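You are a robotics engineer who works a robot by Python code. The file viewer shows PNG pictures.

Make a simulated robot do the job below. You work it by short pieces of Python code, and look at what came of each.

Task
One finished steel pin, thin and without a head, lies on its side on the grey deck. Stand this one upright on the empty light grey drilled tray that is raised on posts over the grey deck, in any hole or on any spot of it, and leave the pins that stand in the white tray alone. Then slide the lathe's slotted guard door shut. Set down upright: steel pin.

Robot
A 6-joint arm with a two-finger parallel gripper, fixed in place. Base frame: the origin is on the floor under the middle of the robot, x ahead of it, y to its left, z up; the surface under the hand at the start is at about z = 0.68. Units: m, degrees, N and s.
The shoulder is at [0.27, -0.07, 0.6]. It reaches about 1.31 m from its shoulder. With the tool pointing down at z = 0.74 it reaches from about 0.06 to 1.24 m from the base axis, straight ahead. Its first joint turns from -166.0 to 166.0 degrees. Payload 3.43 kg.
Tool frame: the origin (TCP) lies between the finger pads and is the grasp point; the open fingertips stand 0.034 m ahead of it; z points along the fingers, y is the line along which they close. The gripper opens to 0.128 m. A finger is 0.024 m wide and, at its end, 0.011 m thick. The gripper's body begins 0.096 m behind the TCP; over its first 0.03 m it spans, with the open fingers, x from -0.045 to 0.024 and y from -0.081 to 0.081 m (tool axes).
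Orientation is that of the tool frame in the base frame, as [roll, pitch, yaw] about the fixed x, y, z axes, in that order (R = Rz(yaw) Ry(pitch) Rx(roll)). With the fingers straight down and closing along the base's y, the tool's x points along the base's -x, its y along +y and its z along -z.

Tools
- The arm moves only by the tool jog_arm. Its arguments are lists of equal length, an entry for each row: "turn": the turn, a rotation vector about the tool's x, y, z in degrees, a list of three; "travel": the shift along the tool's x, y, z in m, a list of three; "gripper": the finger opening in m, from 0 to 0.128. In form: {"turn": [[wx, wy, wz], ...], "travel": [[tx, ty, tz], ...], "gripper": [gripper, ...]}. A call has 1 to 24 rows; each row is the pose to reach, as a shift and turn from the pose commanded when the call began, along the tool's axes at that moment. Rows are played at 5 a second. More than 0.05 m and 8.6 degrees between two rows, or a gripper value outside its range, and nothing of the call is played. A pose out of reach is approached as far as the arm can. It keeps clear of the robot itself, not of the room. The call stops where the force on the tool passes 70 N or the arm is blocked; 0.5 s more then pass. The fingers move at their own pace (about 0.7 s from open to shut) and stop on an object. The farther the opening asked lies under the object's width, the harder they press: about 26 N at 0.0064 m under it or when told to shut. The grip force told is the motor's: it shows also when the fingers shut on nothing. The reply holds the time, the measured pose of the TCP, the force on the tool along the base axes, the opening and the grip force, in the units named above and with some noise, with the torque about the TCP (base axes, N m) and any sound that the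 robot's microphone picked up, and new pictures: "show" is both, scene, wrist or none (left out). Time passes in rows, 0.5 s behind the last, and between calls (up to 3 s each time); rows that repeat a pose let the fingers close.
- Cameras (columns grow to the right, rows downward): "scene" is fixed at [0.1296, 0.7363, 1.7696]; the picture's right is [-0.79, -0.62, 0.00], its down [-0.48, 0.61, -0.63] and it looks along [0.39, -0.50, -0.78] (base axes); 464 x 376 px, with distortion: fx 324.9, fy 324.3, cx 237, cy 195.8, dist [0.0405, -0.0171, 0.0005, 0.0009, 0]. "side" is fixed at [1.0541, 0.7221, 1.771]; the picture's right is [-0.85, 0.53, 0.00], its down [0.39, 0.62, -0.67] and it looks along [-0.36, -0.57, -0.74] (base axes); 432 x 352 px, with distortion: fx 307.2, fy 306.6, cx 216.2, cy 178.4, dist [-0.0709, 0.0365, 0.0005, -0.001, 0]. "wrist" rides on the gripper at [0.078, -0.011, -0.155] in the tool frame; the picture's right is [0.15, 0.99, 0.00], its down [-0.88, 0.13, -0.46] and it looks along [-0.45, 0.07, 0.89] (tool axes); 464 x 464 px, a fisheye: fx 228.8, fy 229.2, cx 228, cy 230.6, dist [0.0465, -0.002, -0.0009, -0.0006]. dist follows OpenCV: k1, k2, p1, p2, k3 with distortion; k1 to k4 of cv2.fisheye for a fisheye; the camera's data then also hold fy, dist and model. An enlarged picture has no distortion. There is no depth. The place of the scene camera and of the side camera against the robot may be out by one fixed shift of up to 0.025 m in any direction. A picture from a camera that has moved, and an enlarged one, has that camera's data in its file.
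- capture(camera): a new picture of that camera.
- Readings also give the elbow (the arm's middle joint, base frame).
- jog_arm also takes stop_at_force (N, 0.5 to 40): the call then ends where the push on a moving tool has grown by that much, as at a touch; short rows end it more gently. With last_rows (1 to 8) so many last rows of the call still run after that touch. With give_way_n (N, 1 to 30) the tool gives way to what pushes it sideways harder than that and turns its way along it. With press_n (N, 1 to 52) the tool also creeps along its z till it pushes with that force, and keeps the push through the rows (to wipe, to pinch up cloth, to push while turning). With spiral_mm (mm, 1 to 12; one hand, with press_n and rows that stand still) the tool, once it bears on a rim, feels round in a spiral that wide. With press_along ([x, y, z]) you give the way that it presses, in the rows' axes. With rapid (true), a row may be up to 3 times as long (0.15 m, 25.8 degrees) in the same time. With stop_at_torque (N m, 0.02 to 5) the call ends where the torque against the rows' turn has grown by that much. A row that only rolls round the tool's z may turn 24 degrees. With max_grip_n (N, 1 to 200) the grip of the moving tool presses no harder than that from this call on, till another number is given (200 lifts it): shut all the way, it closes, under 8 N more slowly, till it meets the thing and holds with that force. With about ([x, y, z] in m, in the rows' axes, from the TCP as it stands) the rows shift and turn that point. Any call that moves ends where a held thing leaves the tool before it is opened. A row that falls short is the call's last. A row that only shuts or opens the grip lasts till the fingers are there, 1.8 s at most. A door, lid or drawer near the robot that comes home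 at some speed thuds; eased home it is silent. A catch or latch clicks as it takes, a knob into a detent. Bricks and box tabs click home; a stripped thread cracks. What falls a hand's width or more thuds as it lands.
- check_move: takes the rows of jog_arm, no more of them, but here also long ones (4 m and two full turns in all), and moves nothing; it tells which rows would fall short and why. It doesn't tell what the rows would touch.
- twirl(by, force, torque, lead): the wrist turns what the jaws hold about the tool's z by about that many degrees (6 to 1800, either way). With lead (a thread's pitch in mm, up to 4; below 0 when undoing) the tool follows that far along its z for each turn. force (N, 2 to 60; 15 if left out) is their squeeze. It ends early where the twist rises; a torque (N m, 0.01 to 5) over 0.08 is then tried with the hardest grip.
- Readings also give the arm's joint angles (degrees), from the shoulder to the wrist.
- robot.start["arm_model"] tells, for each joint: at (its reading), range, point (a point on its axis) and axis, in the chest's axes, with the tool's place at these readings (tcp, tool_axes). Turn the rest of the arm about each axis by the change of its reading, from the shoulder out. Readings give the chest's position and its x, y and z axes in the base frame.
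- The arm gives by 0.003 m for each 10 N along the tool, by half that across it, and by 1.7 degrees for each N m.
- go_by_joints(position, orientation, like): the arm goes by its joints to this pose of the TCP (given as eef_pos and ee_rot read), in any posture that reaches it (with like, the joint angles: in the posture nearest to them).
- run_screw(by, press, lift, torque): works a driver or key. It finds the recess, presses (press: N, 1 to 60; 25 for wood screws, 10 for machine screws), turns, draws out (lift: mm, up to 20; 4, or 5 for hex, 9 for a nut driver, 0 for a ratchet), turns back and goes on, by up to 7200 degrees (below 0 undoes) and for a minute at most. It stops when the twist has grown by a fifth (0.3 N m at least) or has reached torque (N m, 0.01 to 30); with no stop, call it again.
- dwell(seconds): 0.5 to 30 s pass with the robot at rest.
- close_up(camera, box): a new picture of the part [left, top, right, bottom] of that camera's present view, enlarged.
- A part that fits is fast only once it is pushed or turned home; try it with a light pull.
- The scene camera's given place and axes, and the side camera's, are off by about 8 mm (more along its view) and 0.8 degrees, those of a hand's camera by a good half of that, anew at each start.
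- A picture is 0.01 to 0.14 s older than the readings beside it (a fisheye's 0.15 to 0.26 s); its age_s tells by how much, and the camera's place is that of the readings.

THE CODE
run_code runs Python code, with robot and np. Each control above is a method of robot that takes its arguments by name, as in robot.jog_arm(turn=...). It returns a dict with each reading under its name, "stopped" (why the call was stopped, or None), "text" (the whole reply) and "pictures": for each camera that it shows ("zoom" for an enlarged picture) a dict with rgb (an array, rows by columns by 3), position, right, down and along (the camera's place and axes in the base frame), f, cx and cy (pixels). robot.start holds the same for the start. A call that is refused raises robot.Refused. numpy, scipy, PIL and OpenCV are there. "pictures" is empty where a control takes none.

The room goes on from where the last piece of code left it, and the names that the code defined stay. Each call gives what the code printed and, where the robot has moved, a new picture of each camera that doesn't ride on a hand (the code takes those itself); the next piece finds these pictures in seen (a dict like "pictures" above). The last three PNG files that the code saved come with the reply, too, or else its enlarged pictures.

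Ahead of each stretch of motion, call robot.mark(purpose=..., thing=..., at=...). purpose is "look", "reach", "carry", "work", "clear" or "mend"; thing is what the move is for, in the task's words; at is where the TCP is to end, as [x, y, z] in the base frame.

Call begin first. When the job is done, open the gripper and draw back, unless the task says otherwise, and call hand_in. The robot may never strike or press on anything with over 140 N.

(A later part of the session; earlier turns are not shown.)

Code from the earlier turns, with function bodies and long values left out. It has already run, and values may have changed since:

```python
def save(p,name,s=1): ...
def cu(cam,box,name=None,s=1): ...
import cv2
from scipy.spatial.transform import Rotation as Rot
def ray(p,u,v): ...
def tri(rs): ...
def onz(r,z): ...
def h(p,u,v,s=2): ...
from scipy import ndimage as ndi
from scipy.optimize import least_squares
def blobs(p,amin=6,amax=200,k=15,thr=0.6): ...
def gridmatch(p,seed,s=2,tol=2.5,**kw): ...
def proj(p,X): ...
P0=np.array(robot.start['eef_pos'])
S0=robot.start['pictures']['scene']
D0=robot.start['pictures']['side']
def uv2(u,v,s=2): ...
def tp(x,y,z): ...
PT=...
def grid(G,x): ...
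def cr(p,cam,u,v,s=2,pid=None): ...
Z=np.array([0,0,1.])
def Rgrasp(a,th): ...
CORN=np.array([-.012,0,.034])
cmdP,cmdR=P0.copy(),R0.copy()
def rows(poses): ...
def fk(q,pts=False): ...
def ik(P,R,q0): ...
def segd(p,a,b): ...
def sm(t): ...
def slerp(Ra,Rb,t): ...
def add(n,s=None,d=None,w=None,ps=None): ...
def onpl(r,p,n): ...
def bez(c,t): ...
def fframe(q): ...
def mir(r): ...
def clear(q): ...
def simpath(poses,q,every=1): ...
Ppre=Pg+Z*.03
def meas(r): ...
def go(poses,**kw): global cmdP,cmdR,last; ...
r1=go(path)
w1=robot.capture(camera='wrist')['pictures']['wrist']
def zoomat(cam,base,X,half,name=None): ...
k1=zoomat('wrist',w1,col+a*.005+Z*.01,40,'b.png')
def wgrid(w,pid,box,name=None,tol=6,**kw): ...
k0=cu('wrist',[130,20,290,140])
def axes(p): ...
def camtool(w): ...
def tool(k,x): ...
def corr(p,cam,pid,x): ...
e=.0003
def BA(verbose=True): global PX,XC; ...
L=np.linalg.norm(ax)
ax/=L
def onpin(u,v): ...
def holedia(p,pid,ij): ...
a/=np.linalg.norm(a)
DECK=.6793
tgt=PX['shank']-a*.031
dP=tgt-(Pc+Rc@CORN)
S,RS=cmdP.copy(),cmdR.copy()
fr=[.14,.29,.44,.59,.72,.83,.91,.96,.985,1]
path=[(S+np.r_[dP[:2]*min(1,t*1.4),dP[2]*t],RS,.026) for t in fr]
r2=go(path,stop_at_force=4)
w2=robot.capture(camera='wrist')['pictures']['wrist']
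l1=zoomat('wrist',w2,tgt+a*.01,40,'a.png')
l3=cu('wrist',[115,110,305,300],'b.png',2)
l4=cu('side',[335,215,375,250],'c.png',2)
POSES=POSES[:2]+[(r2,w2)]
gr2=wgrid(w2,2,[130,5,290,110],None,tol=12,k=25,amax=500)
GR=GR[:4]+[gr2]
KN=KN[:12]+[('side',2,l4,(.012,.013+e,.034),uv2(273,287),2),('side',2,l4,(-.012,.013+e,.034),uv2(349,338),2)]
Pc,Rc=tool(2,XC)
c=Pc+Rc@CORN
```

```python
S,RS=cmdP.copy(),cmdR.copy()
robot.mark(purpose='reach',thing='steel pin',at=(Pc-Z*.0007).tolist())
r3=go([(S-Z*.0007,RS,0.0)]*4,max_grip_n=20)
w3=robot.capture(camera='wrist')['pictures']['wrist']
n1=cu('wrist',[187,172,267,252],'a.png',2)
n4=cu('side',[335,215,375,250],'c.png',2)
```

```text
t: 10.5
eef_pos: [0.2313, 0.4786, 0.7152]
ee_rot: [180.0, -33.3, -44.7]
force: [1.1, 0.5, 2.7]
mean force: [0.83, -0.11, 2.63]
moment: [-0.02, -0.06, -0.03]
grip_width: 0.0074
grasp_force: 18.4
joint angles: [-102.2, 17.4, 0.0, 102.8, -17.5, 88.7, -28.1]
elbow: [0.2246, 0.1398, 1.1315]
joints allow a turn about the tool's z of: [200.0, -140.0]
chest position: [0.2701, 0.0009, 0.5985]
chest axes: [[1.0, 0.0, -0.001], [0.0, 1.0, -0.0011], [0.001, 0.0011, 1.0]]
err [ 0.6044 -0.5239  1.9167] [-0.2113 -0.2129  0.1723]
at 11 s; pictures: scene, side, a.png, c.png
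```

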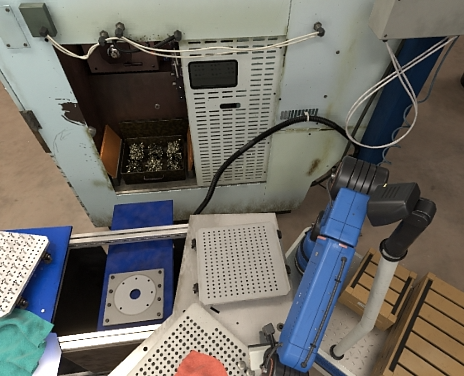

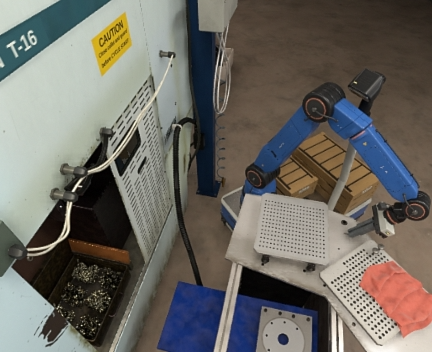

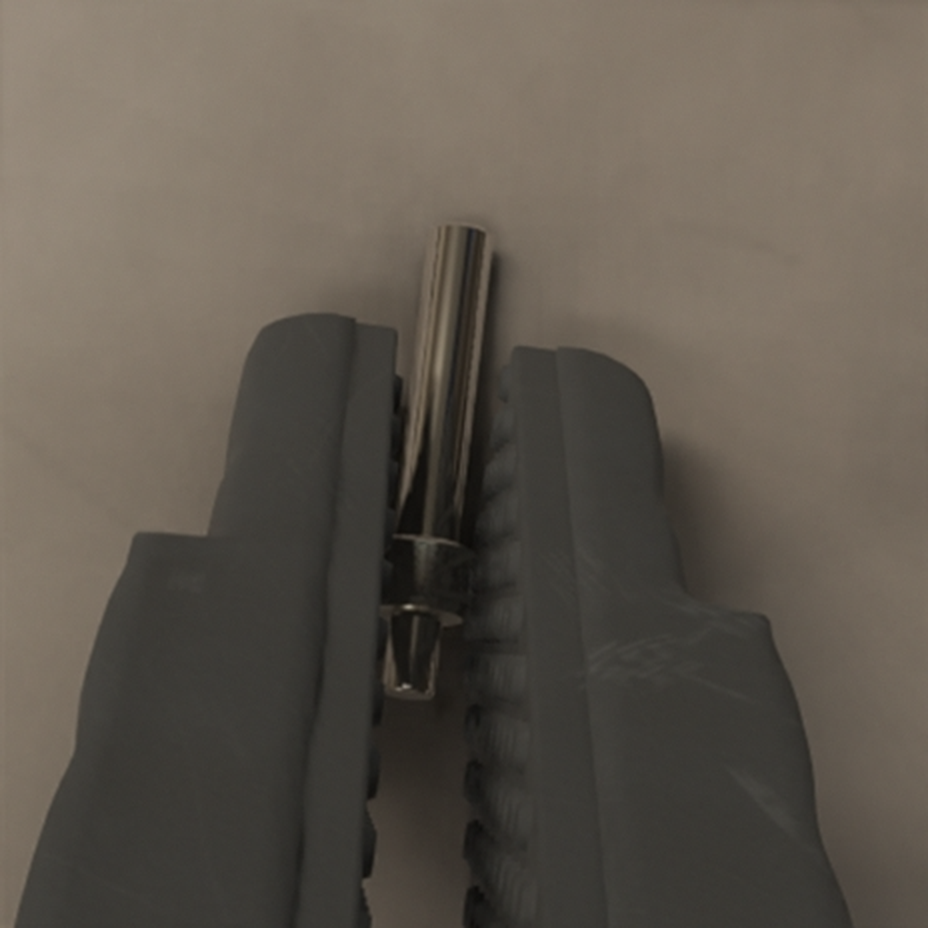

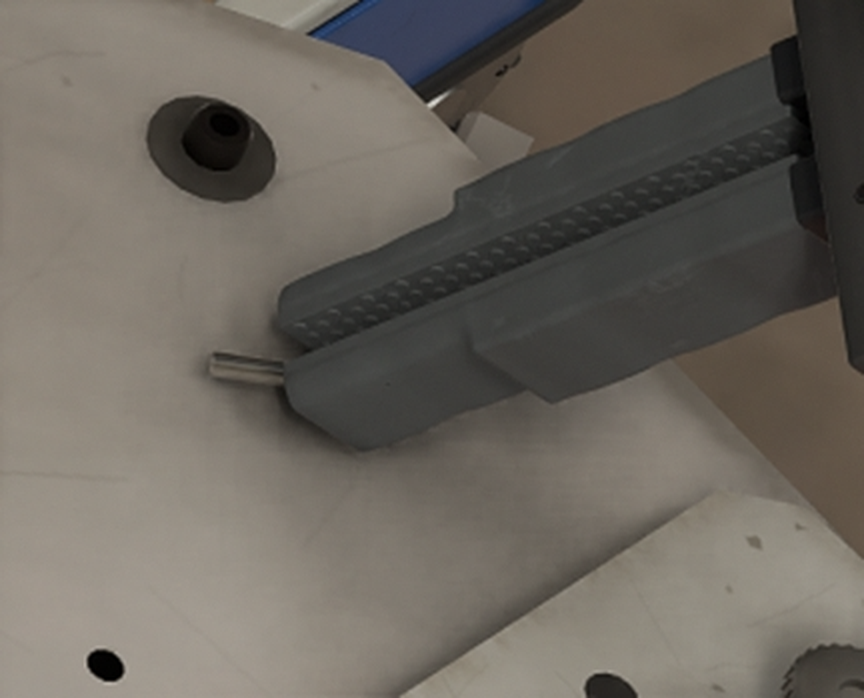

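```python
TIP=np.array([.0152,0,.0500]);PA=np.array([np.cos(np.radians(36.8)),0,np.sin(np.radians(36.8))])
OFF=np.mean([tool(0,XC)[0]-P0,tool(1,XC)[0]-Ppre,tool(2,XC)[0]-S],axis=0);print('actual-cmd',OFF,tool(0,XC)[0]-P0,tool(1,XC)[0]-Ppre,tool(2,XC)[0]-S)
HIJ=[2,9];Hh=grid(HIJ,XC)[0];print(Hh)
a2=np.array([np.cos(np.radians(-62)),np.sin(np.radians(-62)),0]);Rp=Rgrasp(a2,-53.2);print(Rp@PA)
T0=cmdP+cmdR@TIP;T1=Hh+Z*.008-OFF
path=[]
for t in np.linspace(0,1,21)[1:]:
    R=slerp(cmdR,Rp,sm(np.clip((t-.05)/.88,0,1)));T=bez([T0,T0+Z*.13,T1+Z*.07,T1],sm(t));path.append((T-R@TIP,R,0.))
    print(T,end=' ')
q=simpath(path,r3['joint angles'])
print(robot.check_move(**rows(path))['text'])
```

```text
actual-cmd [-0.0006 -0.0029 -0.0001] [-0.0008 -0.002  -0.0016] [-0.0003 -0.0031  0.0001] [-0.0006 -0.0035  0.0013]
[0.4212 0.4355 0.7335]
[-0. -0. -1.]
[0.2591 0.4509 0.6824] [0.2594 0.4509 0.6902] [0.2608 0.4508 0.7019] [0.2639 0.4505 0.7161] [0.2697 0.4501 0.7314] [0.2785 0.4494 0.7465] [0.2905 0.4485 0.7603] [0.3053 0.4474 0.7718] [0.3223 0.4461 0.7803] [0.3404 0.4447 0.7856] [0.3585 0.4433 0.7876] [0.3755 0.442  0.7863] [0.3903 0.4408 0.7824] [0.4023 0.4399 0.7763] [0.4111 0.4392 0.7689] [0.4169 0.4388 0.761 ] [0.4201 0.4386 0.7536] [0.4214 0.4384 0.7473] [0.4218 0.4384 0.7431] [0.4218 0.4384 0.7416] [0.2307 0.4791 0.7161] [-102.   18.    0.  103.  -17.   88.  -28.] 4e-32 0.019 [0.003 0.   ]
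[0.2314 0.4788 0.7245] [-102.   17.    0.  102.  -17.   89.  -29.] 1e-31 0.024 [0.008 0.816]
[0.2338 0.4777 0.7377] [-101.   15.    0.  102.  -16.   88.  -29.] 6e-32 0.026 [0.013 2.319]
[0.2386 0.4759 0.7541] [-100.   13.    0.  102.  -15.   87.  -30.] 4e-32 0.024 [0.017 3.63 ]
[0.2466 0.4732 0.7722] [-99.  10.   0. 103. -13.  84. -31.] 6e-32 0.025 [0.02  4.747]
[0.2582 0.4695 0.7903] [-96.   7.   0. 104. -11.  81. -33.] 2e-32 0.029 [0.022 5.672]
[0.2735 0.4649 0.8069] [-93.   4.   0. 105.  -8.  78. -35.] 2e-32 0.042 [0.023 6.405]
[0.292  0.4594 0.8208] [-90.   1.   0. 106.  -4.  73. -38.] 4e-32 0.056 [0.024 6.944]
[0.3129 0.4533 0.8312] [-85.  -2.   0. 109.   0.  68. -43.] 1e-30 0.076 [0.024 7.291]
[0.3351 0.4468 0.8376] [-80.  -5.   0. 111.   7.  64. -49.] 2e-31 0.098 [0.024 7.446]
[0.3571 0.4401 0.8397] [-74.  -7.   0. 114.  14.  59. -57.] 1e-31 0.122 [0.023 7.407]
[0.3778 0.4336 0.8379] [-69.  -9.   0. 117.  23.  56. -66.] 1e-31 0.144 [0.022 7.176]
[0.3959 0.4277 0.8326] [-63.  -9.   0. 120.  33.  54. -75.] 4e-32 0.164 [0.02  6.752]
[0.4108 0.4224 0.8248] [-59. -10.   0. 123.  42.  53. -85.] 6e-32 0.179 [0.018 6.135]
[0.4219 0.4181 0.8155] [-55.  -9.   0. 126.  51.  53. -93.] 9e-33 0.191 [0.015 5.326]
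[0.4294 0.4148 0.8057] [ -52.   -9.    0.  128.   57.   54. -100.] 4e-32 0.2 [0.013 4.323]
[0.4338 0.4125 0.7967] [ -50.   -8.    0.  130.   62.   54. -105.] 2e-31 0.205 [0.01  3.129]
[0.4358 0.4113 0.7896] [ -49.   -8.    0.  131.   65.   55. -108.] 2e-31 0.207 [0.008 1.741]
[0.4363 0.4111 0.7852] [ -49.   -7.    0.  132.   66.   55. -109.] 3e-31 0.208 [0.004 0.298]
[0.4363 0.4111 0.7837] [ -49.   -7.    0.  132.   66.   55. -110.] 2e-31 0.208 [0.002 0.   ]
every row is in reach
at 11 s; pictures: scene, side
```

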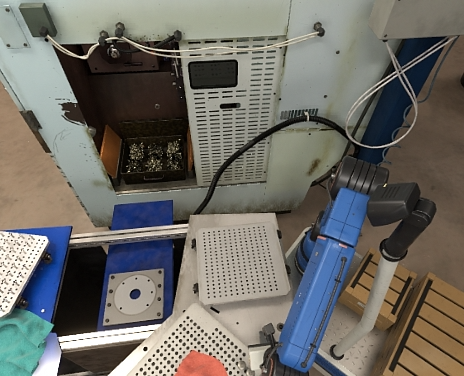

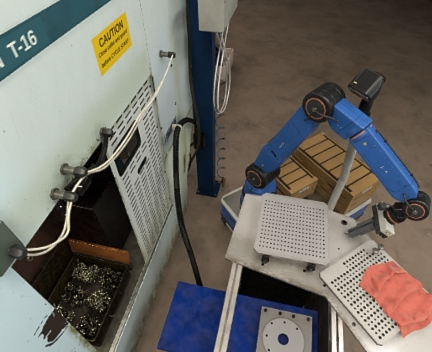

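```python
robot.mark(purpose='carry',thing='steel pin',at=(path[-1][0]+OFF-Z*.017).tolist())
r4=go(path)
```

```text
t: 15.6
eef_pos: [0.4355, 0.4076, 0.7861]
ee_rot: [179.9, 53.1, -62.2]
force: [0.1, 0.1, -0.1]
moment: [-0.04, 0.02, -0.01]
grip_width: 0.0073
grasp_force: 19.1
joint angles: [-49.4, -7.8, 0.0, 131.7, 65.8, 54.6, -108.9]
elbow: [0.2486, -0.0935, 1.1721]
joints allow a turn about the tool's z of: [280.0, -60.0]
chest position: [0.2703, 0.0002, 0.5985]
chest axes: [[1.0, 0.0, -0.0013], [0.0, 1.0, 0.0001], [0.0013, -0.0001, 1.0]]
err [-0.8007 -3.5086  2.3703] [-0.1164  0.0062 -0.12  ]
at 16 s; pictures: scene, side
```

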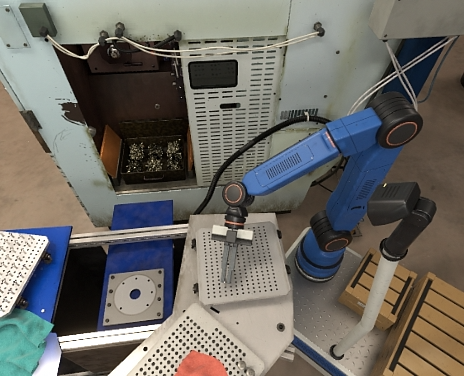

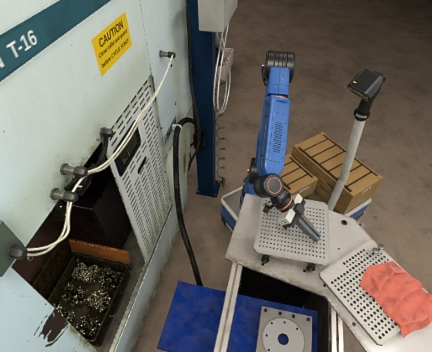

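```python
w4=robot.capture(camera='wrist')['pictures']['wrist']
o1=cu('wrist',[187,152,267,232],'a.png',2)
o2=zoomat('scene',S0,Hh+Z*.02,14,'b.png')
o3=zoomat('side',D0,Hh+Z*.02,12,'c.png')
print(camtool(w4)[0],cmdP)
```

```text
[0.4345 0.409  0.786 ] [0.4363 0.4111 0.7837]
at 16 s; pictures: a.png, b.png, c.png
```

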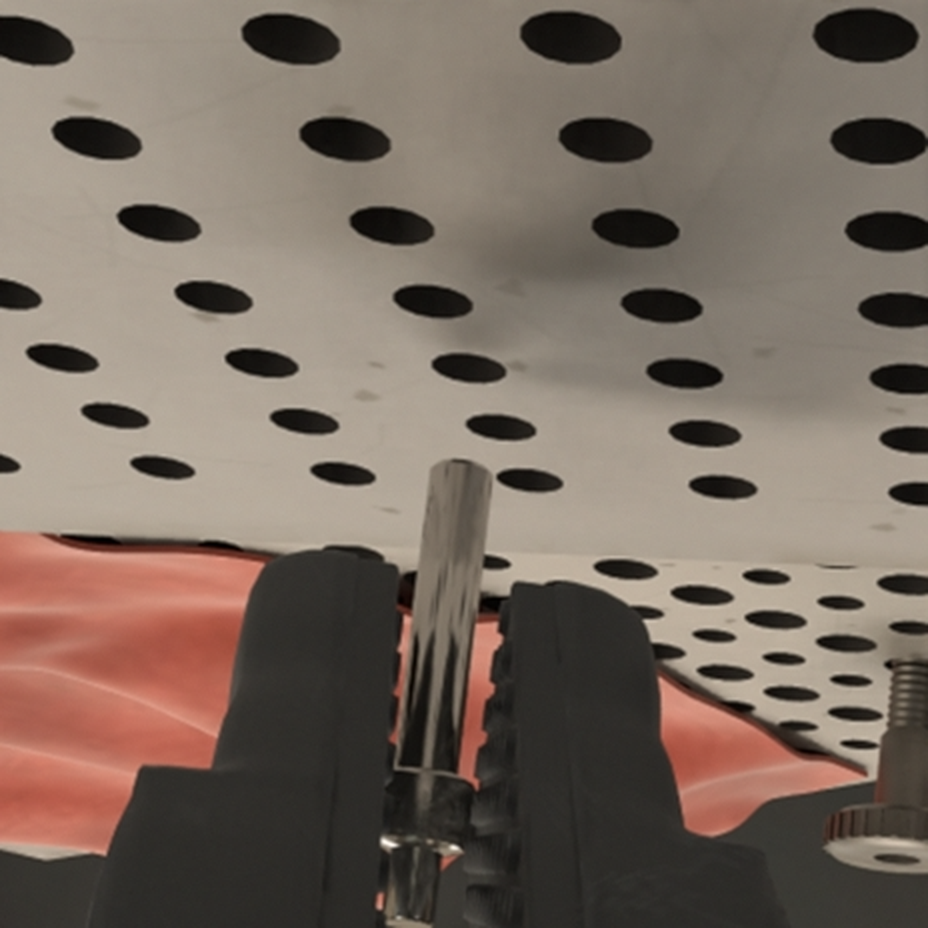

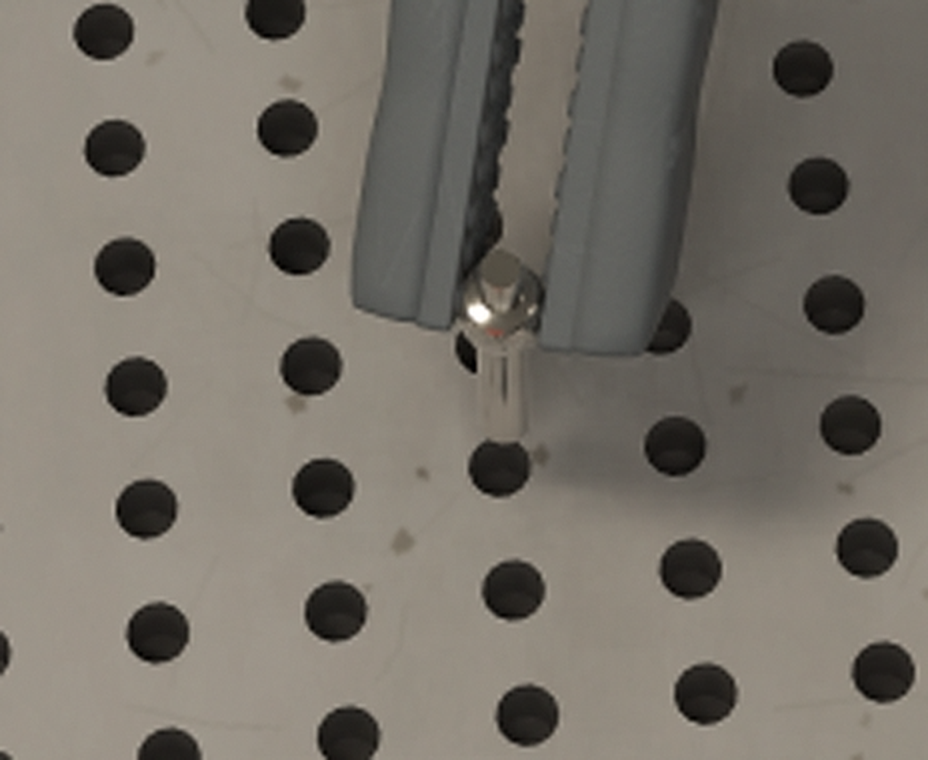

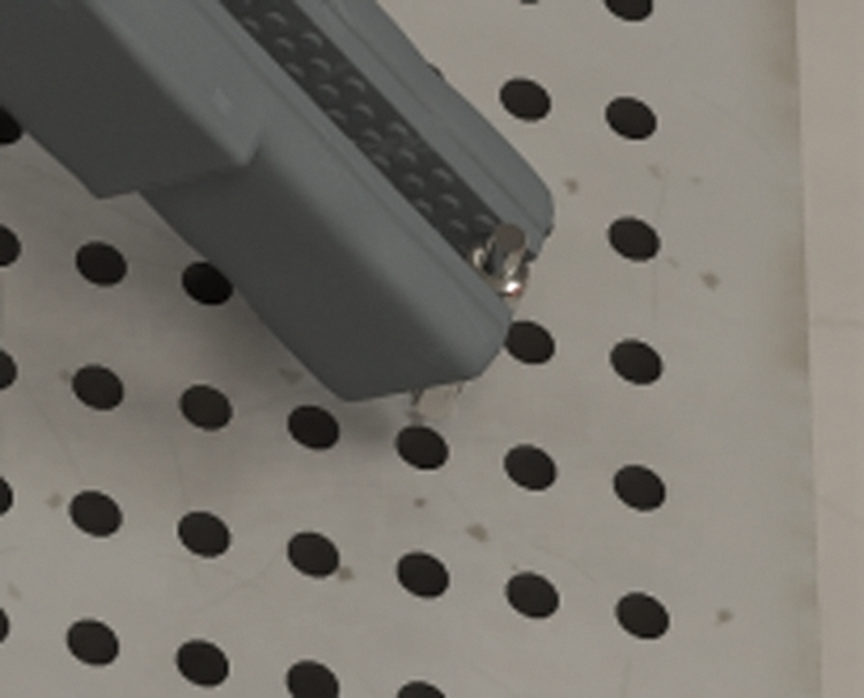

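```python
def locgrid(p,cam,pid,k=61,amin=60,amax=2500,tol=14,thr=.55):
    g=np.asarray(p['rgb']).astype(np.float32).mean(2)
    bg=cv2.morphologyEx(cv2.GaussianBlur(g,(0,0),1),cv2.MORPH_CLOSE,np.ones((k,k),np.uint8))
    Lb,n=ndi.label(g<bg*thr);H,W=g.shape;B=[]
    for i,s in enumerate(ndi.find_objects(Lb)):
        m=(Lb==i+1);A=m.sum()
        if A<amin or A>amax or s[0].start<1 or s[1].start<1 or s[0].stop>=H or s[1].stop>=W: continue
        yy,xx=np.nonzero(m);C=np.cov([xx,yy])
        if abs(A/(4*np.pi*np.sqrt(np.linalg.det(C)))-1)>.02: continue
        B.append((xx.mean(),yy.mean()))
    B=np.array(B);G=np.array([(i,j) for i in range(19) for j in range(13)],float)
    q=corr(p,cam,pid,XC);X=grid(G,XC);fr=(X-q['position'])@q['along']>.03;G=G[fr];P=proj(q,X[fr])
    D=np.linalg.norm(P[:,None]-B[None],axis=2);j=D.argmin(0);off=np.median(B-P[j],axis=0)
    D=np.linalg.norm((P+off)[:,None]-B[None],axis=2);j=D.argmin(0);ok=D.min(0)<tol
    print(cam,'off',off,ok.sum(),len(ok),(B-P[j]-off)[ok].std(0))
    return G[j[ok]],B[ok]
POSES=POSES[:3]+[(r4,w4)]
o4=cu('wrist',[130,30,330,200]);g4=locgrid(o4,'wrist',None,amin=40,amax=6000,k=91,tol=10);g1_=locgrid(o1,'wrist',None)
GR=GR[:5]+[('wrist',3,o1,g1_),('wrist',3,o4,(g4[0][g4[0][:,0]<9],g4[1][g4[0][:,0]<9])),('scene',None,o2,locgrid(o2,'scene',None,tol=2)),('side',None,o3,locgrid(o3,'side',None,tol=2))]
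BA()
Hh=grid(HIJ,XC)[0];Pc,Rc=tool(3,XC);print('model tip',(Pc+Rc@TIP-Hh)*1000)
top=tri([cr(o1,'wrist',408,925,2,3),cr(o2,'scene',499,268),cr(o3,'side',510,238)])
tip=tri([cr(o1,'wrist',461,469,2,3),cr(o2,'scene',502,423),cr(o3,'side',435,402)])
print((top[0]-Hh)*1000,top[1],(tip[0]-Hh)*1000,tip[1])
```

```text
wrist off [-0.8091  5.7527] 73 78 [2.1537 2.9876]
wrist off [ 0.027  14.5796] 24 37 [1.2609 2.4659]
scene off [1.3048 2.2537] 23 24 [0.0525 0.1263]
side off [1.3358 1.9923] 21 21 [0.0764 0.0667]
grid scene None 0.216; grid side None 0.187; grid wrist 0 0.062; grid wrist 1 0.067; grid wrist 2 0.036; grid wrist 3 0.177; grid wrist 3 0.182; grid scene None 0.367; grid side None 0.39; kn scene 0 [-0.7 -1.1]; kn scene 0 [-0.7 -0. ]; kn side 0 [-0.7 -0.8]; kn side 0 [ 0.  -1.3]; kn wrist 0 [ 0.3 -0.6]; kn wrist 0 [0.8 0.4]; kn wrist 0 [-0.9 -0. ]; kn wrist 0 [-0.3 -0.1]; kn wrist 1 [ 3.7 -0.1]; kn wrist 1 [-1.5 -1. ]; kn side 1 [0.1 1.3]; kn side 1 [0.2 2.1]; kn side 2 [0.2 0.4]; kn side 2 [1.6 0.9]; 
 hole [0.3292 0.4865 0.6796] [[-0.0, -0.2], [0.4, 0.3], [-0.8, -0.2], [-0.2, -0.1], [-0.1, 0.3]]
 washer [0.2146 0.4108 0.6803] [[-0.4, -0.5], [0.1, 0.1], [-0.1, 0.3], [0.1, 0.3], [0.4, 0.5]]
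 corner [0.1636 0.4151 0.6792] [[-0.1, -1.4], [-0.5, 0.4], [-0.1, -0.7], [-0.8, 1.1]]
 shank [0.2581 0.4484 0.683 ] [[-0.1, -1.0], [0.2, -0.7], [-1.3, -0.5], [0.4, -0.8], [-1.0, 1.2]]
 stub [0.2307 0.4759 0.6847] [[-0.1, -0.1], [-0.4, 0.1], [0.1, -0.1], [0.5, 1.4], [-0.5, -1.2]]
 bigh [0.2568 0.5477 0.6916] [[0.1, -0.1], [0.0, 0.2], [-1.0, -0.0], [-0.2, 0.2], [-0.2, 0.4]]
 corner2 [0.4754 0.0566 0.6782] [[-0.4, -0.1], [-0.2, -0.4], [0.3, -0.4]]
 dA [ 0.8478 -0.144   0.9266] [[-0.9, 0.0], [-0.0, -0.7], [-0.2, -0.9]]
 dB [ 0.8034 -0.1883  0.8974] [[-0.5, -0.2], [0.0, -0.4], [-0.0, -0.6]]
 dC [ 0.81   -0.1819  0.8633] [[-0.7, -0.2], [-0.0, -0.8], [0.2, -0.9]]
 dE [ 0.9032 -0.089   0.9098] [[-0.3, 0.6], [-0.3, -0.8]]
cost 234.74514591435423 scene [-1.495   0.689  -0.6879] [-0.0024 -0.0035  0.007 ] side [-0.0508  0.1725 -0.1979] [0.0035 0.0026 0.0028] 
wrist [-0.0693  0.3362  0.0069] [ 0.0017  0.     -0.0006] sd [0.0618 0.0597 0.0767] [0.0003 0.0003 0.0005] shift [ 0.016   0.0119 -0.0111] 
tray [ 0.2858  0.3367  0.7342 -0.7754  0.0133  0.0184 -0.0008 -0.0014] [0.0005 0.0005 0.0006 0.0014 0.     0.    ]
pose 0 [0.4001 0.4674 1.1159] [ 0.0657 -0.0118  0.0518] [0.0001 0.0011 0.0003] [0.4008, 0.4694, 1.1176]
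pose 1 [0.2335 0.4739 0.7474] [ 0.0244 -0.0377 -0.0007] [-0.0003  0.001  -0.0003] [0.2327, 0.4738, 0.7492]
pose 2 [0.2299 0.4759 0.7155] [ 0.0367  0.0428 -0.0239] [-0.0001 -0.0007  0.0022] [0.2302, 0.4754, 0.7154]
pose 3 [0.435  0.408  0.7857] [-0.0511 -0.0511 -0.0247] [ 0.0005 -0.001  -0.0004] [0.4355, 0.4076, 0.7861]
model tip [-0.0836 -0.9822  9.2986]
[ 0.3295 -1.3253 48.082 ] [0.00022575955244601213, 0.00015281809613367823, 0.0002690474931795606] [ 0.0922 -0.9411  9.3854] [0.00011214720872673869, 0.00013290520157672341, 0.00015442368787392042]
at 16 s; pictures: 062_zoom.png
```

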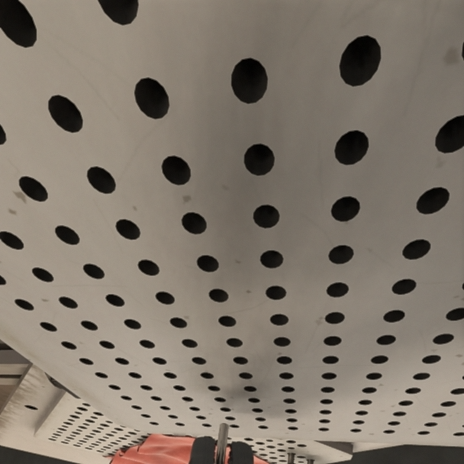

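```python
S,RS=cmdP.copy(),cmdR.copy()
dP=np.array([-.00005,.00095,-.007])
r5=go([(S+dP*t,RS,0.) for t in (.4,.8,1)])
```

```text
t: 16.5
eef_pos: [0.4361, 0.41, 0.7773]
ee_rot: [179.9, 53.1, -62.2]
force: [1.1, -0.2, 0.2]
moment: [-0.01, 0.04, 0.03]
grip_width: 0.0073
grasp_force: 18.8
joint angles: [-49.5, -7.2, 0.0, 132.2, 66.5, 54.1, -110.0]
elbow: [0.2528, -0.0892, 1.1737]
joints allow a turn about the tool's z of: [280.0, -60.0]
chest position: [0.2703, 0.0002, 0.5984]
chest axes: [[1.0, 0.0, -0.0013], [0.0, 1.0, 0.0001], [0.0013, -0.0001, 1.0]]
err [-0.1507 -2.0586  0.5703] [-0.1164  0.0062 -0.12  ]
at 17 s; pictures: scene, side
```

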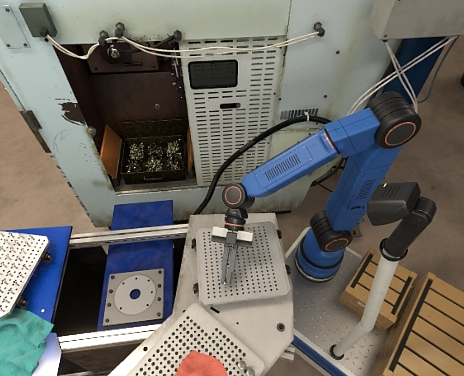

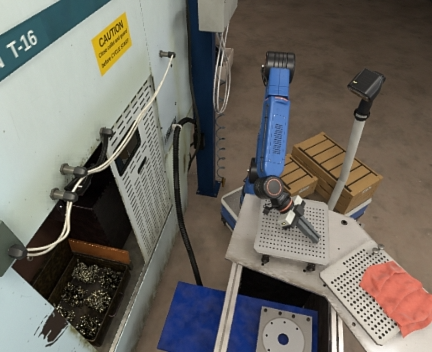

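```python
def shift(pa,pb,box):
    A=np.asarray(pa['rgb']).astype(np.float32).mean(2);B=np.asarray(pb['rgb']).astype(np.float32).mean(2)
    A=cv2.resize(A,None,fx=4,fy=4,interpolation=cv2.INTER_CUBIC);B=cv2.resize(B,None,fx=4,fy=4,interpolation=cv2.INTER_CUBIC)
    l,t,r,b=[2*v for v in box];m=cv2.matchTemplate(B,A[t:b,l:r],cv2.TM_CCOEFF_NORMED);_,mx,_,loc=cv2.minMaxLoc(m)
    return np.array([loc[0]-l,loc[1]-t])/2,mx
def look():
    u1=cu('wrist',[187,152,267,232],'a.png',2)
    u2=zoomat('scene',S0,Hh0+Z*.02,14,'b.png');u3=zoomat('side',D0,Hh0+Z*.02,12,'c.png')
    return u1,u2,u3
Hh0=np.array([.4212,.4355,.7335])
u1,u2,u3=look()
def track(u1,u2,u3):
    s2,m2=shift(o2,u2,(460,245,545,345));s3,m3=shift(o3,u3,(470,220,535,300));print(s2,m2,s3,m3)
    t=tri([cr(u2,'scene',499+s2[0],268+s2[1]),cr(u3,'side',510+s3[0],238+s3[1])])[0]-tri([cr(o2,'scene',499,268),cr(o3,'side',510,238)])[0]
    print('fixed cams: moved',t*1000,'tip',(tip[0]+t-Hh)*1000)
    G,U=locgrid(u1,'wrist',None);q=corr(u1,'wrist',3,XC);C=axes(q)
    def f(v):
        q2=dict(q);Rd=Rot.from_rotvec(v[:3]).as_matrix();q2['position']=tip[0]+Rd@(q['position']-tip[0])+v[3:];q2['right'],q2['down'],q2['along']=(Rd@C).T
        return (proj(q2,grid(G,XC))-U).ravel()
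    s=least_squares(f,np.zeros(6),loss='soft_l1',f_scale=.3);print('wrist: rot',np.degrees(s.x[:3]),'tip',(tip[0]+s.x[3:]-Hh)*1000,np.abs(s.fun).mean())
track(u1,u2,u3)
```

```text
[-30.5  56.5] 0.953952968120575 [-7.5 38. ] 0.8512862324714661
fixed cams: moved [-0.6098  0.8753 -7.9358] tip [-0.5177 -0.0658  1.4496]
wrist off [-8.8579 -8.4073] 24 35 [1.2467 1.4048]
wrist: rot [0.0324 0.0114 0.0178] tip [-0.7655 -0.2172  2.3398] 0.06731677951801
at 17 s; pictures: a.png, b.png, c.png
```

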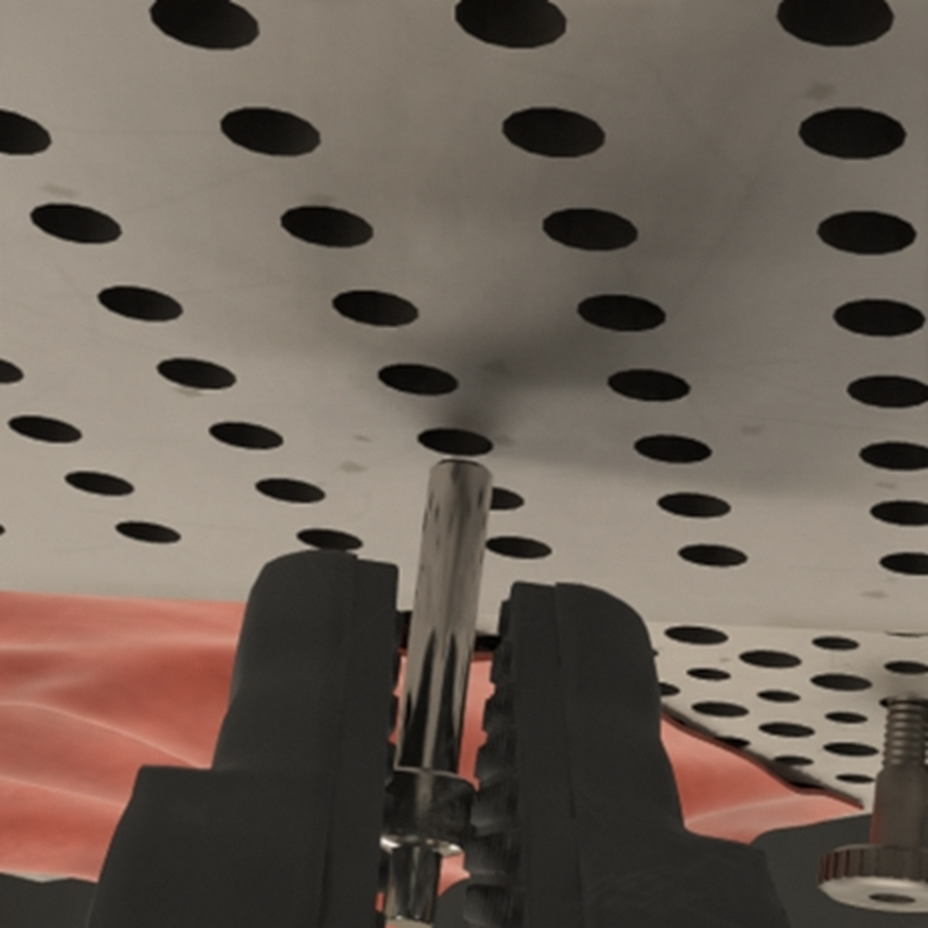

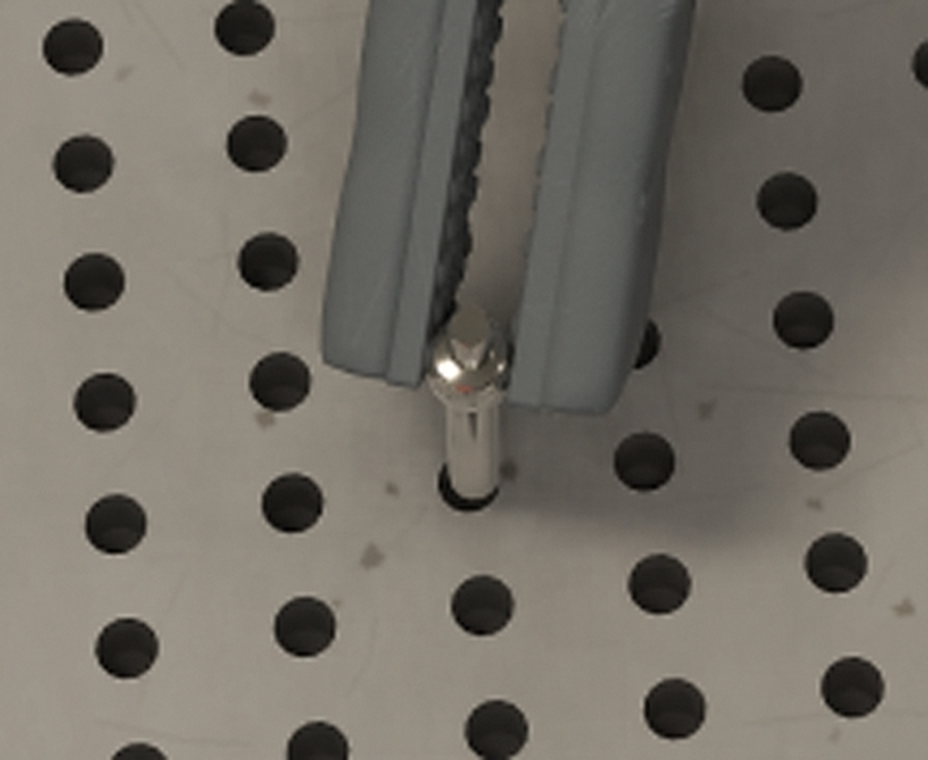

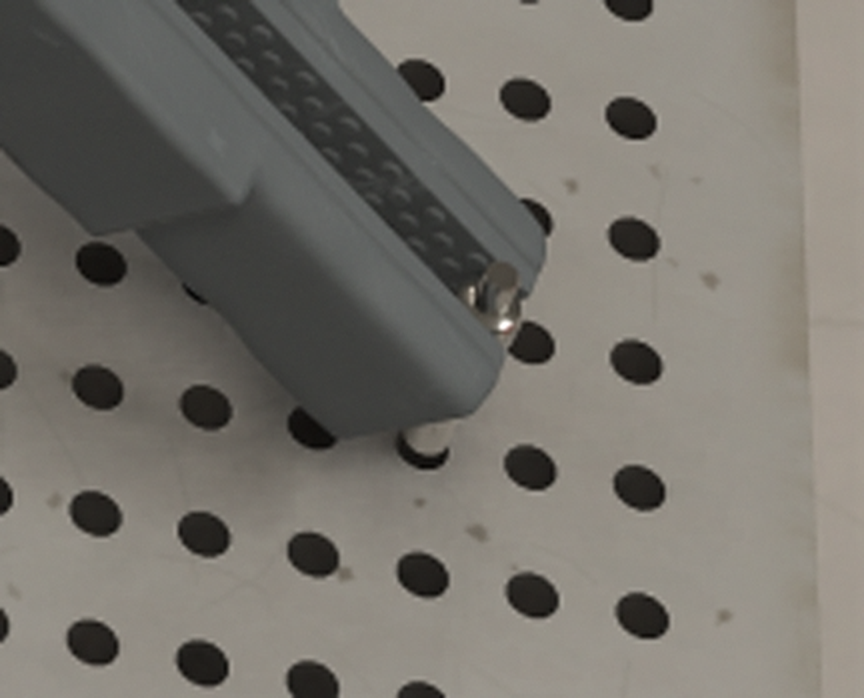

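```python
S,RS=cmdP.copy(),cmdR.copy()
lat_=np.array([.00065,.00015,0])
r6=go([(S+lat_-Z*d/1000,RS,0.) for d in (.3,.8,1.4,2,2.6,3.2,4,5,6,7,8,9,9.8,10.5)],stop_at_force=3)
u1,u2,u3=look();track(u1,u2,u3)
```

```text
t: 18.3
eef_pos: [0.4364, 0.4104, 0.777]
ee_rot: [179.9, 53.1, -62.2]
force: [0.2, -0.4, 0.3]
moment: [-0.07, 0.0, 0.05]
grip_width: 0.0073
grasp_force: 18.9
joint angles: [-49.5, -7.1, 0.0, 132.3, 66.7, 54.0, -110.4]
elbow: [0.2499, -0.091, 1.175]
joints allow a turn about the tool's z of: [280.0, -60.0]
chest position: [0.2703, 0.0002, 0.5985]
chest axes: [[1.0, 0.0, -0.0013], [0.0, 1.0, 0.0001], [0.0013, -0.0001, 1.0]]
stopped in row 6: the force on the tool changed by as much as was asked; the commanded pose now lies on the row's line, as far along as the tool got
err [-0.5007 -1.8086 10.7703] [-0.1164  0.0062 -0.12  ]
[-39.5  67.5] 0.9382033348083496 [-11.   51.5] 0.793560266494751
fixed cams: moved [-0.1019  1.5873 -9.8527] tip [-0.0097  0.6463 -0.4673]
wrist off [-6.6049 -1.1689] 23 33 [1.6126 0.2817]
wrist: rot [ 0.0966  0.0151 -0.0015] tip [-0.0598  0.8501 -0.5403] 0.054415639403026066
at 18 s; pictures: scene, side, a.png, b.png, c.png
```

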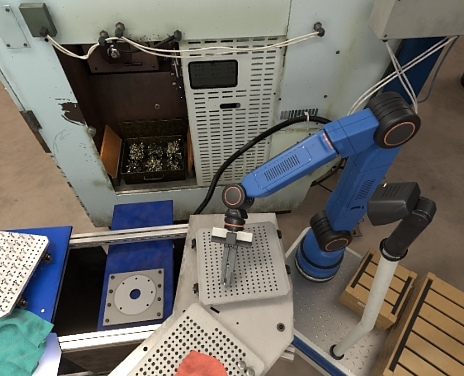

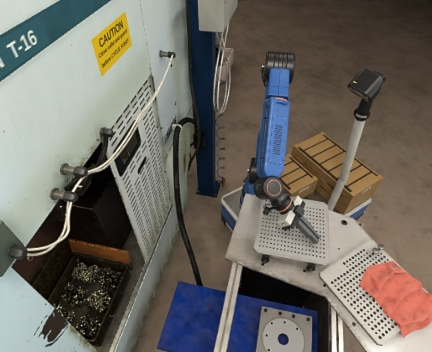

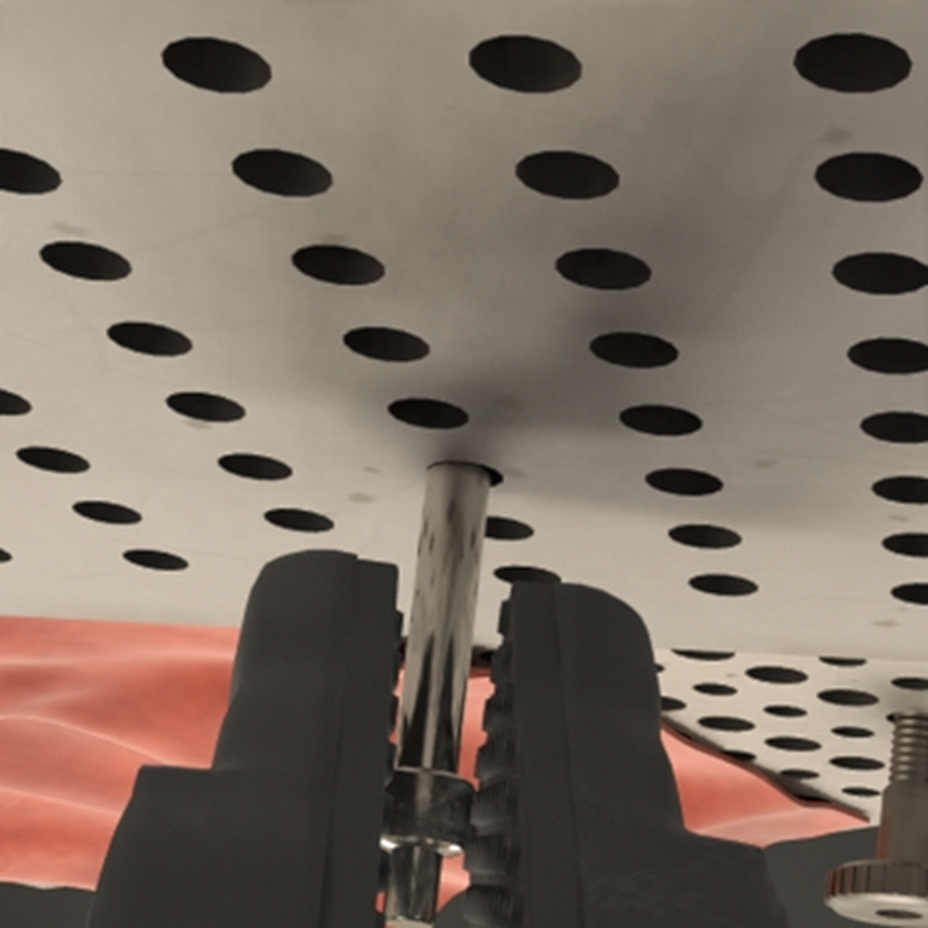

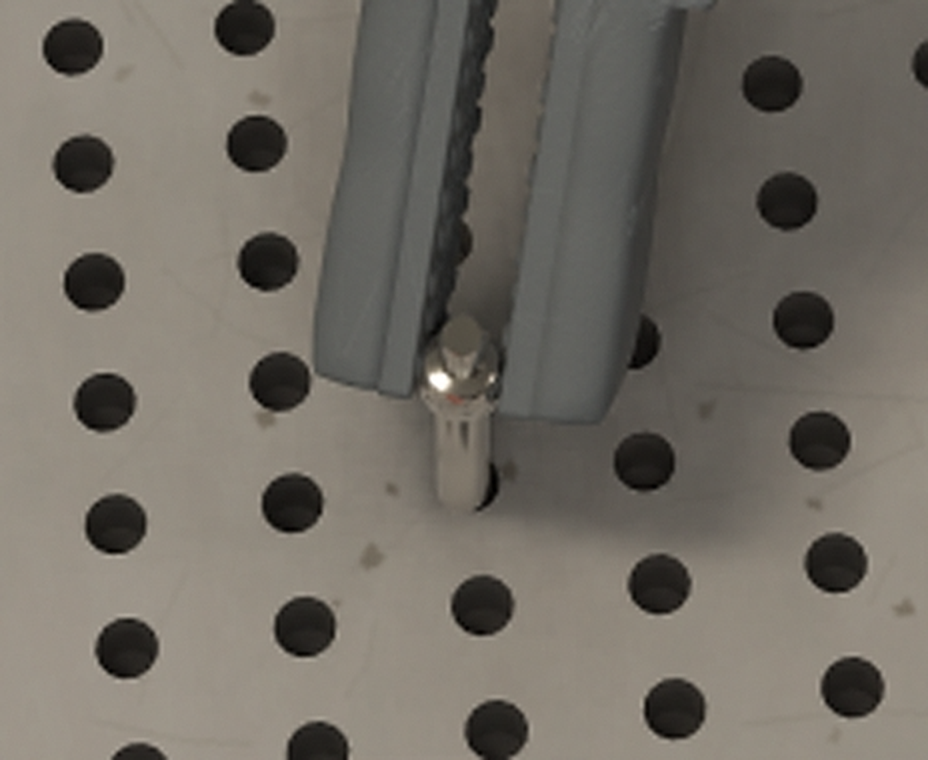

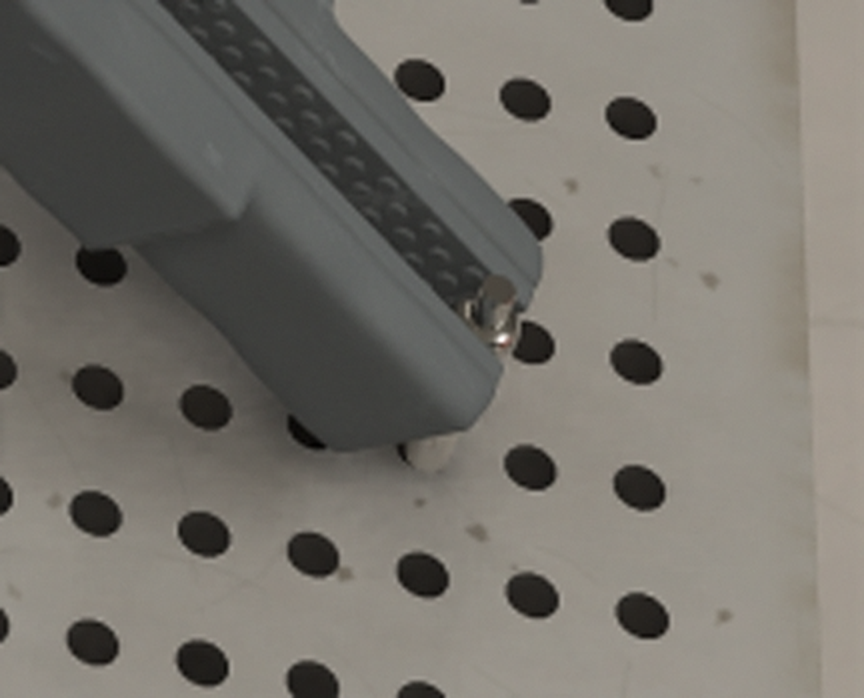

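```python
cmdP,cmdR=S+lat_-Z*.0025,RS.copy()
S=cmdP.copy()
lat_=np.array([0,-.00075,0])
r7=go([(S+lat_-Z*d/1000,RS,0.) for d in (-.2,0,.5,1,1.6,2.2,3,4,5,6,7,7.8,8.5)],stop_at_force=4)
u1,u2,u3=look();track(u1,u2,u3)
```

```text
t: 21.2
eef_pos: [0.4368, 0.4095, 0.7665]
ee_rot: [180.0, 53.2, -62.1]
force: [-0.1, 1.4, -0.4]
moment: [0.06, -0.02, -0.03]
grip_width: 0.0073
grasp_force: 18.5
joint angles: [-49.3, -6.6, 0.0, 133.0, 67.5, 53.7, -111.8]
elbow: [0.2561, -0.0883, 1.1732]
joints allow a turn about the tool's z of: [280.0, -60.0]
chest position: [0.2703, 0.0003, 0.5984]
chest axes: [[1.0, 0.0, -0.0013], [0.0, 1.0, 0.0001], [0.0013, -0.0001, 1.0]]
err [-0.1007 -1.9586  0.7703] [ 0.   0.  -0.1]
[-36.  85.] 0.8882918357849121 [-39.   81.5] 0.8744114637374878
fixed cams: moved [  0.6263   0.3451 -17.862 ] tip [ 0.7185 -0.5959 -8.4766]
wrist off [-7.9543 -8.017 ] 27 34 [1.6838 1.8405]
wrist: rot [0.0863 0.0104 0.0168] tip [ 0.2583 -0.5259 -7.3546] 0.07346885672474332
at 21 s; pictures: scene, side, a.png, b.png, c.png
```

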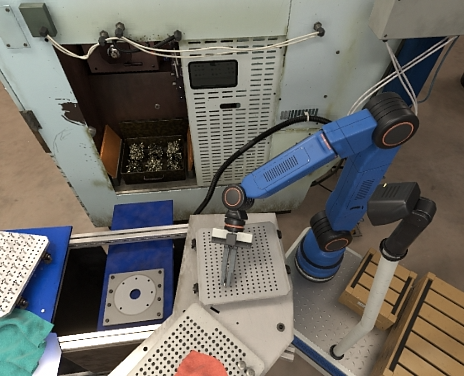

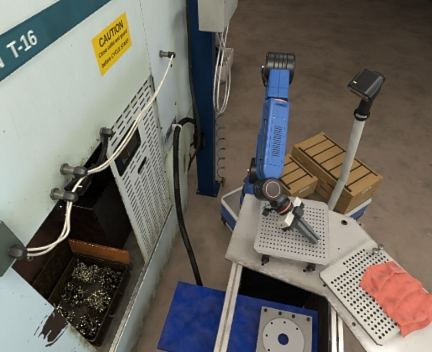

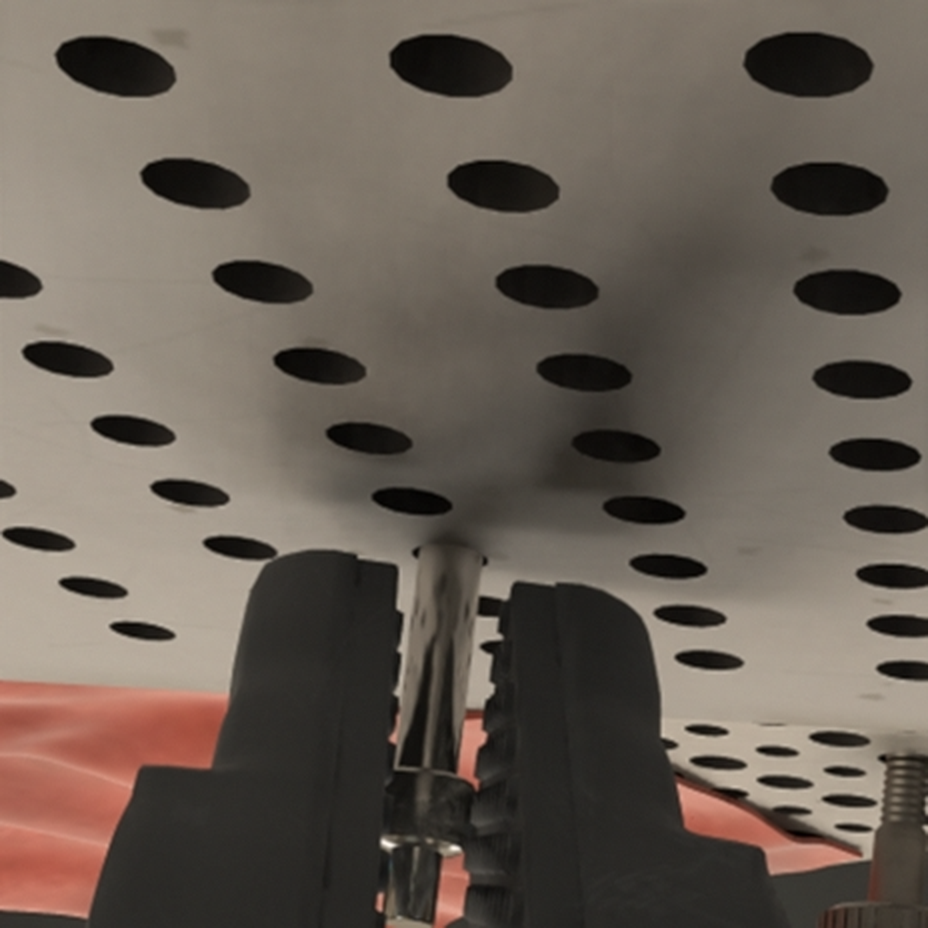

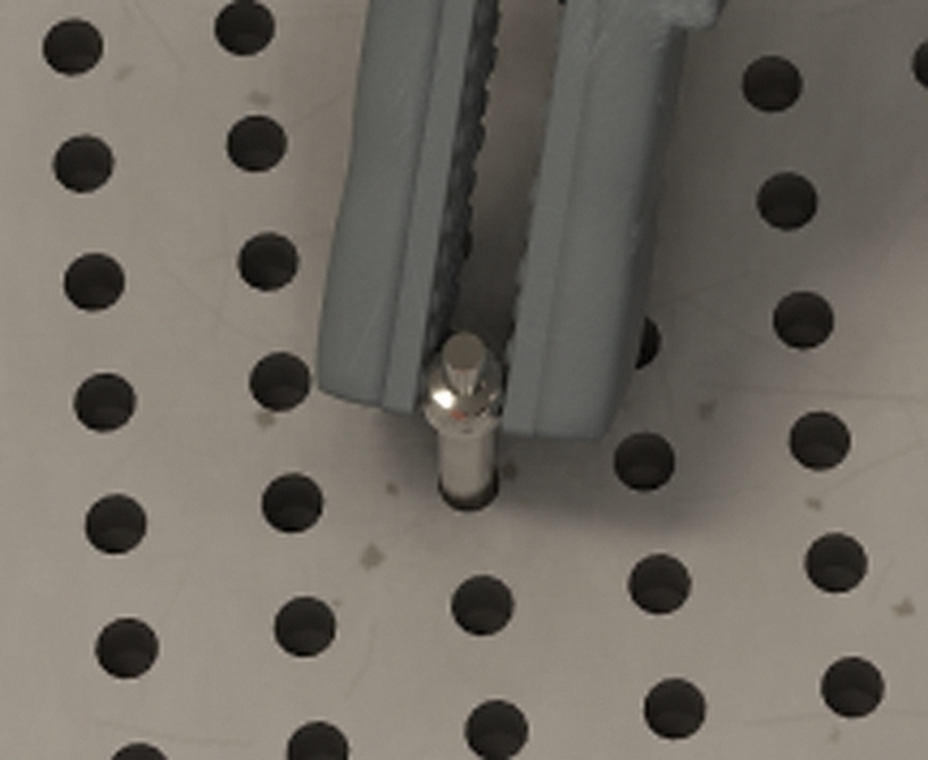

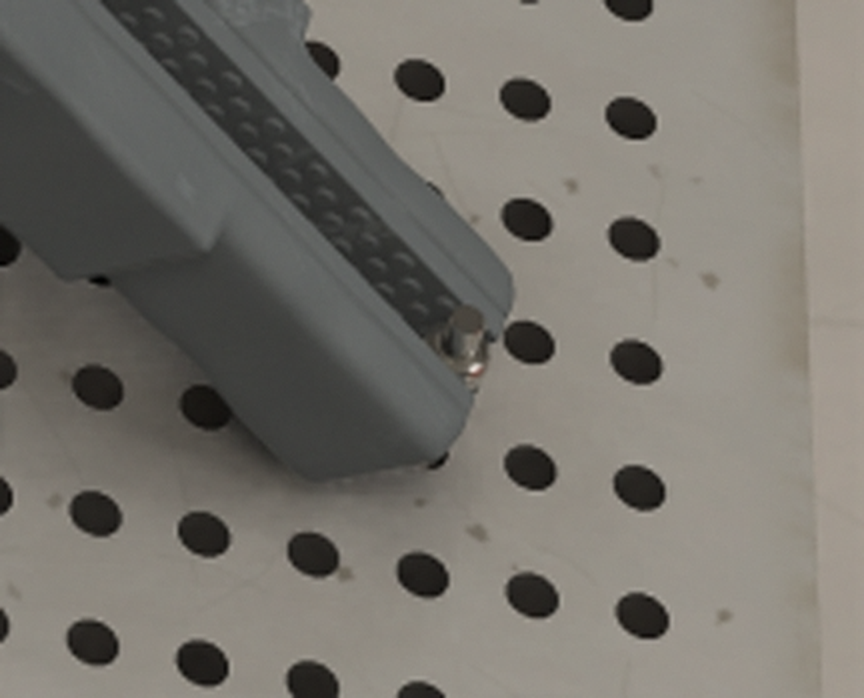

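```python
S=cmdP.copy()
r8=go([(S+np.array([-.0002,.0002,0])-Z*d/1000,RS,0.) for d in (.7,1.4,2,2.5,3)],stop_at_force=3)
u1=cu('wrist',[187,152,267,232],'a.png',2)
e1=cu('scene',[40,20,310,200],'b.png',2)
e2=cu('side',[0,190,190,352],'c.png',2)
```

```text
t: 22.6
eef_pos: [0.4352, 0.4093, 0.7682]
ee_rot: [180.0, 53.3, -62.3]
force: [-1.0, -0.6, 1.1]
moment: [0.03, 0.01, 0.0]
grip_width: 0.0073
grasp_force: 18.4
joint angles: [-49.4, -6.6, 0.0, 133.1, 67.6, 53.6, -111.8]
elbow: [0.2561, -0.0883, 1.1732]
joints allow a turn about the tool's z of: [280.0, -60.0]
chest position: [0.2702, 0.0002, 0.5985]
chest axes: [[1.0, 0.0, -0.0012], [0.0, 1.0, 0.0002], [0.0012, -0.0002, 1.0]]
stopped in row 4: the force on the tool changed by as much as was asked; the commanded pose now lies on the row's line, as far along as the tool got
err [-1.5007 -2.3586  5.4703] [ 0.0884  0.0467 -0.3   ]
at 23 s; pictures: scene, side, a.png, b.png, c.png
```

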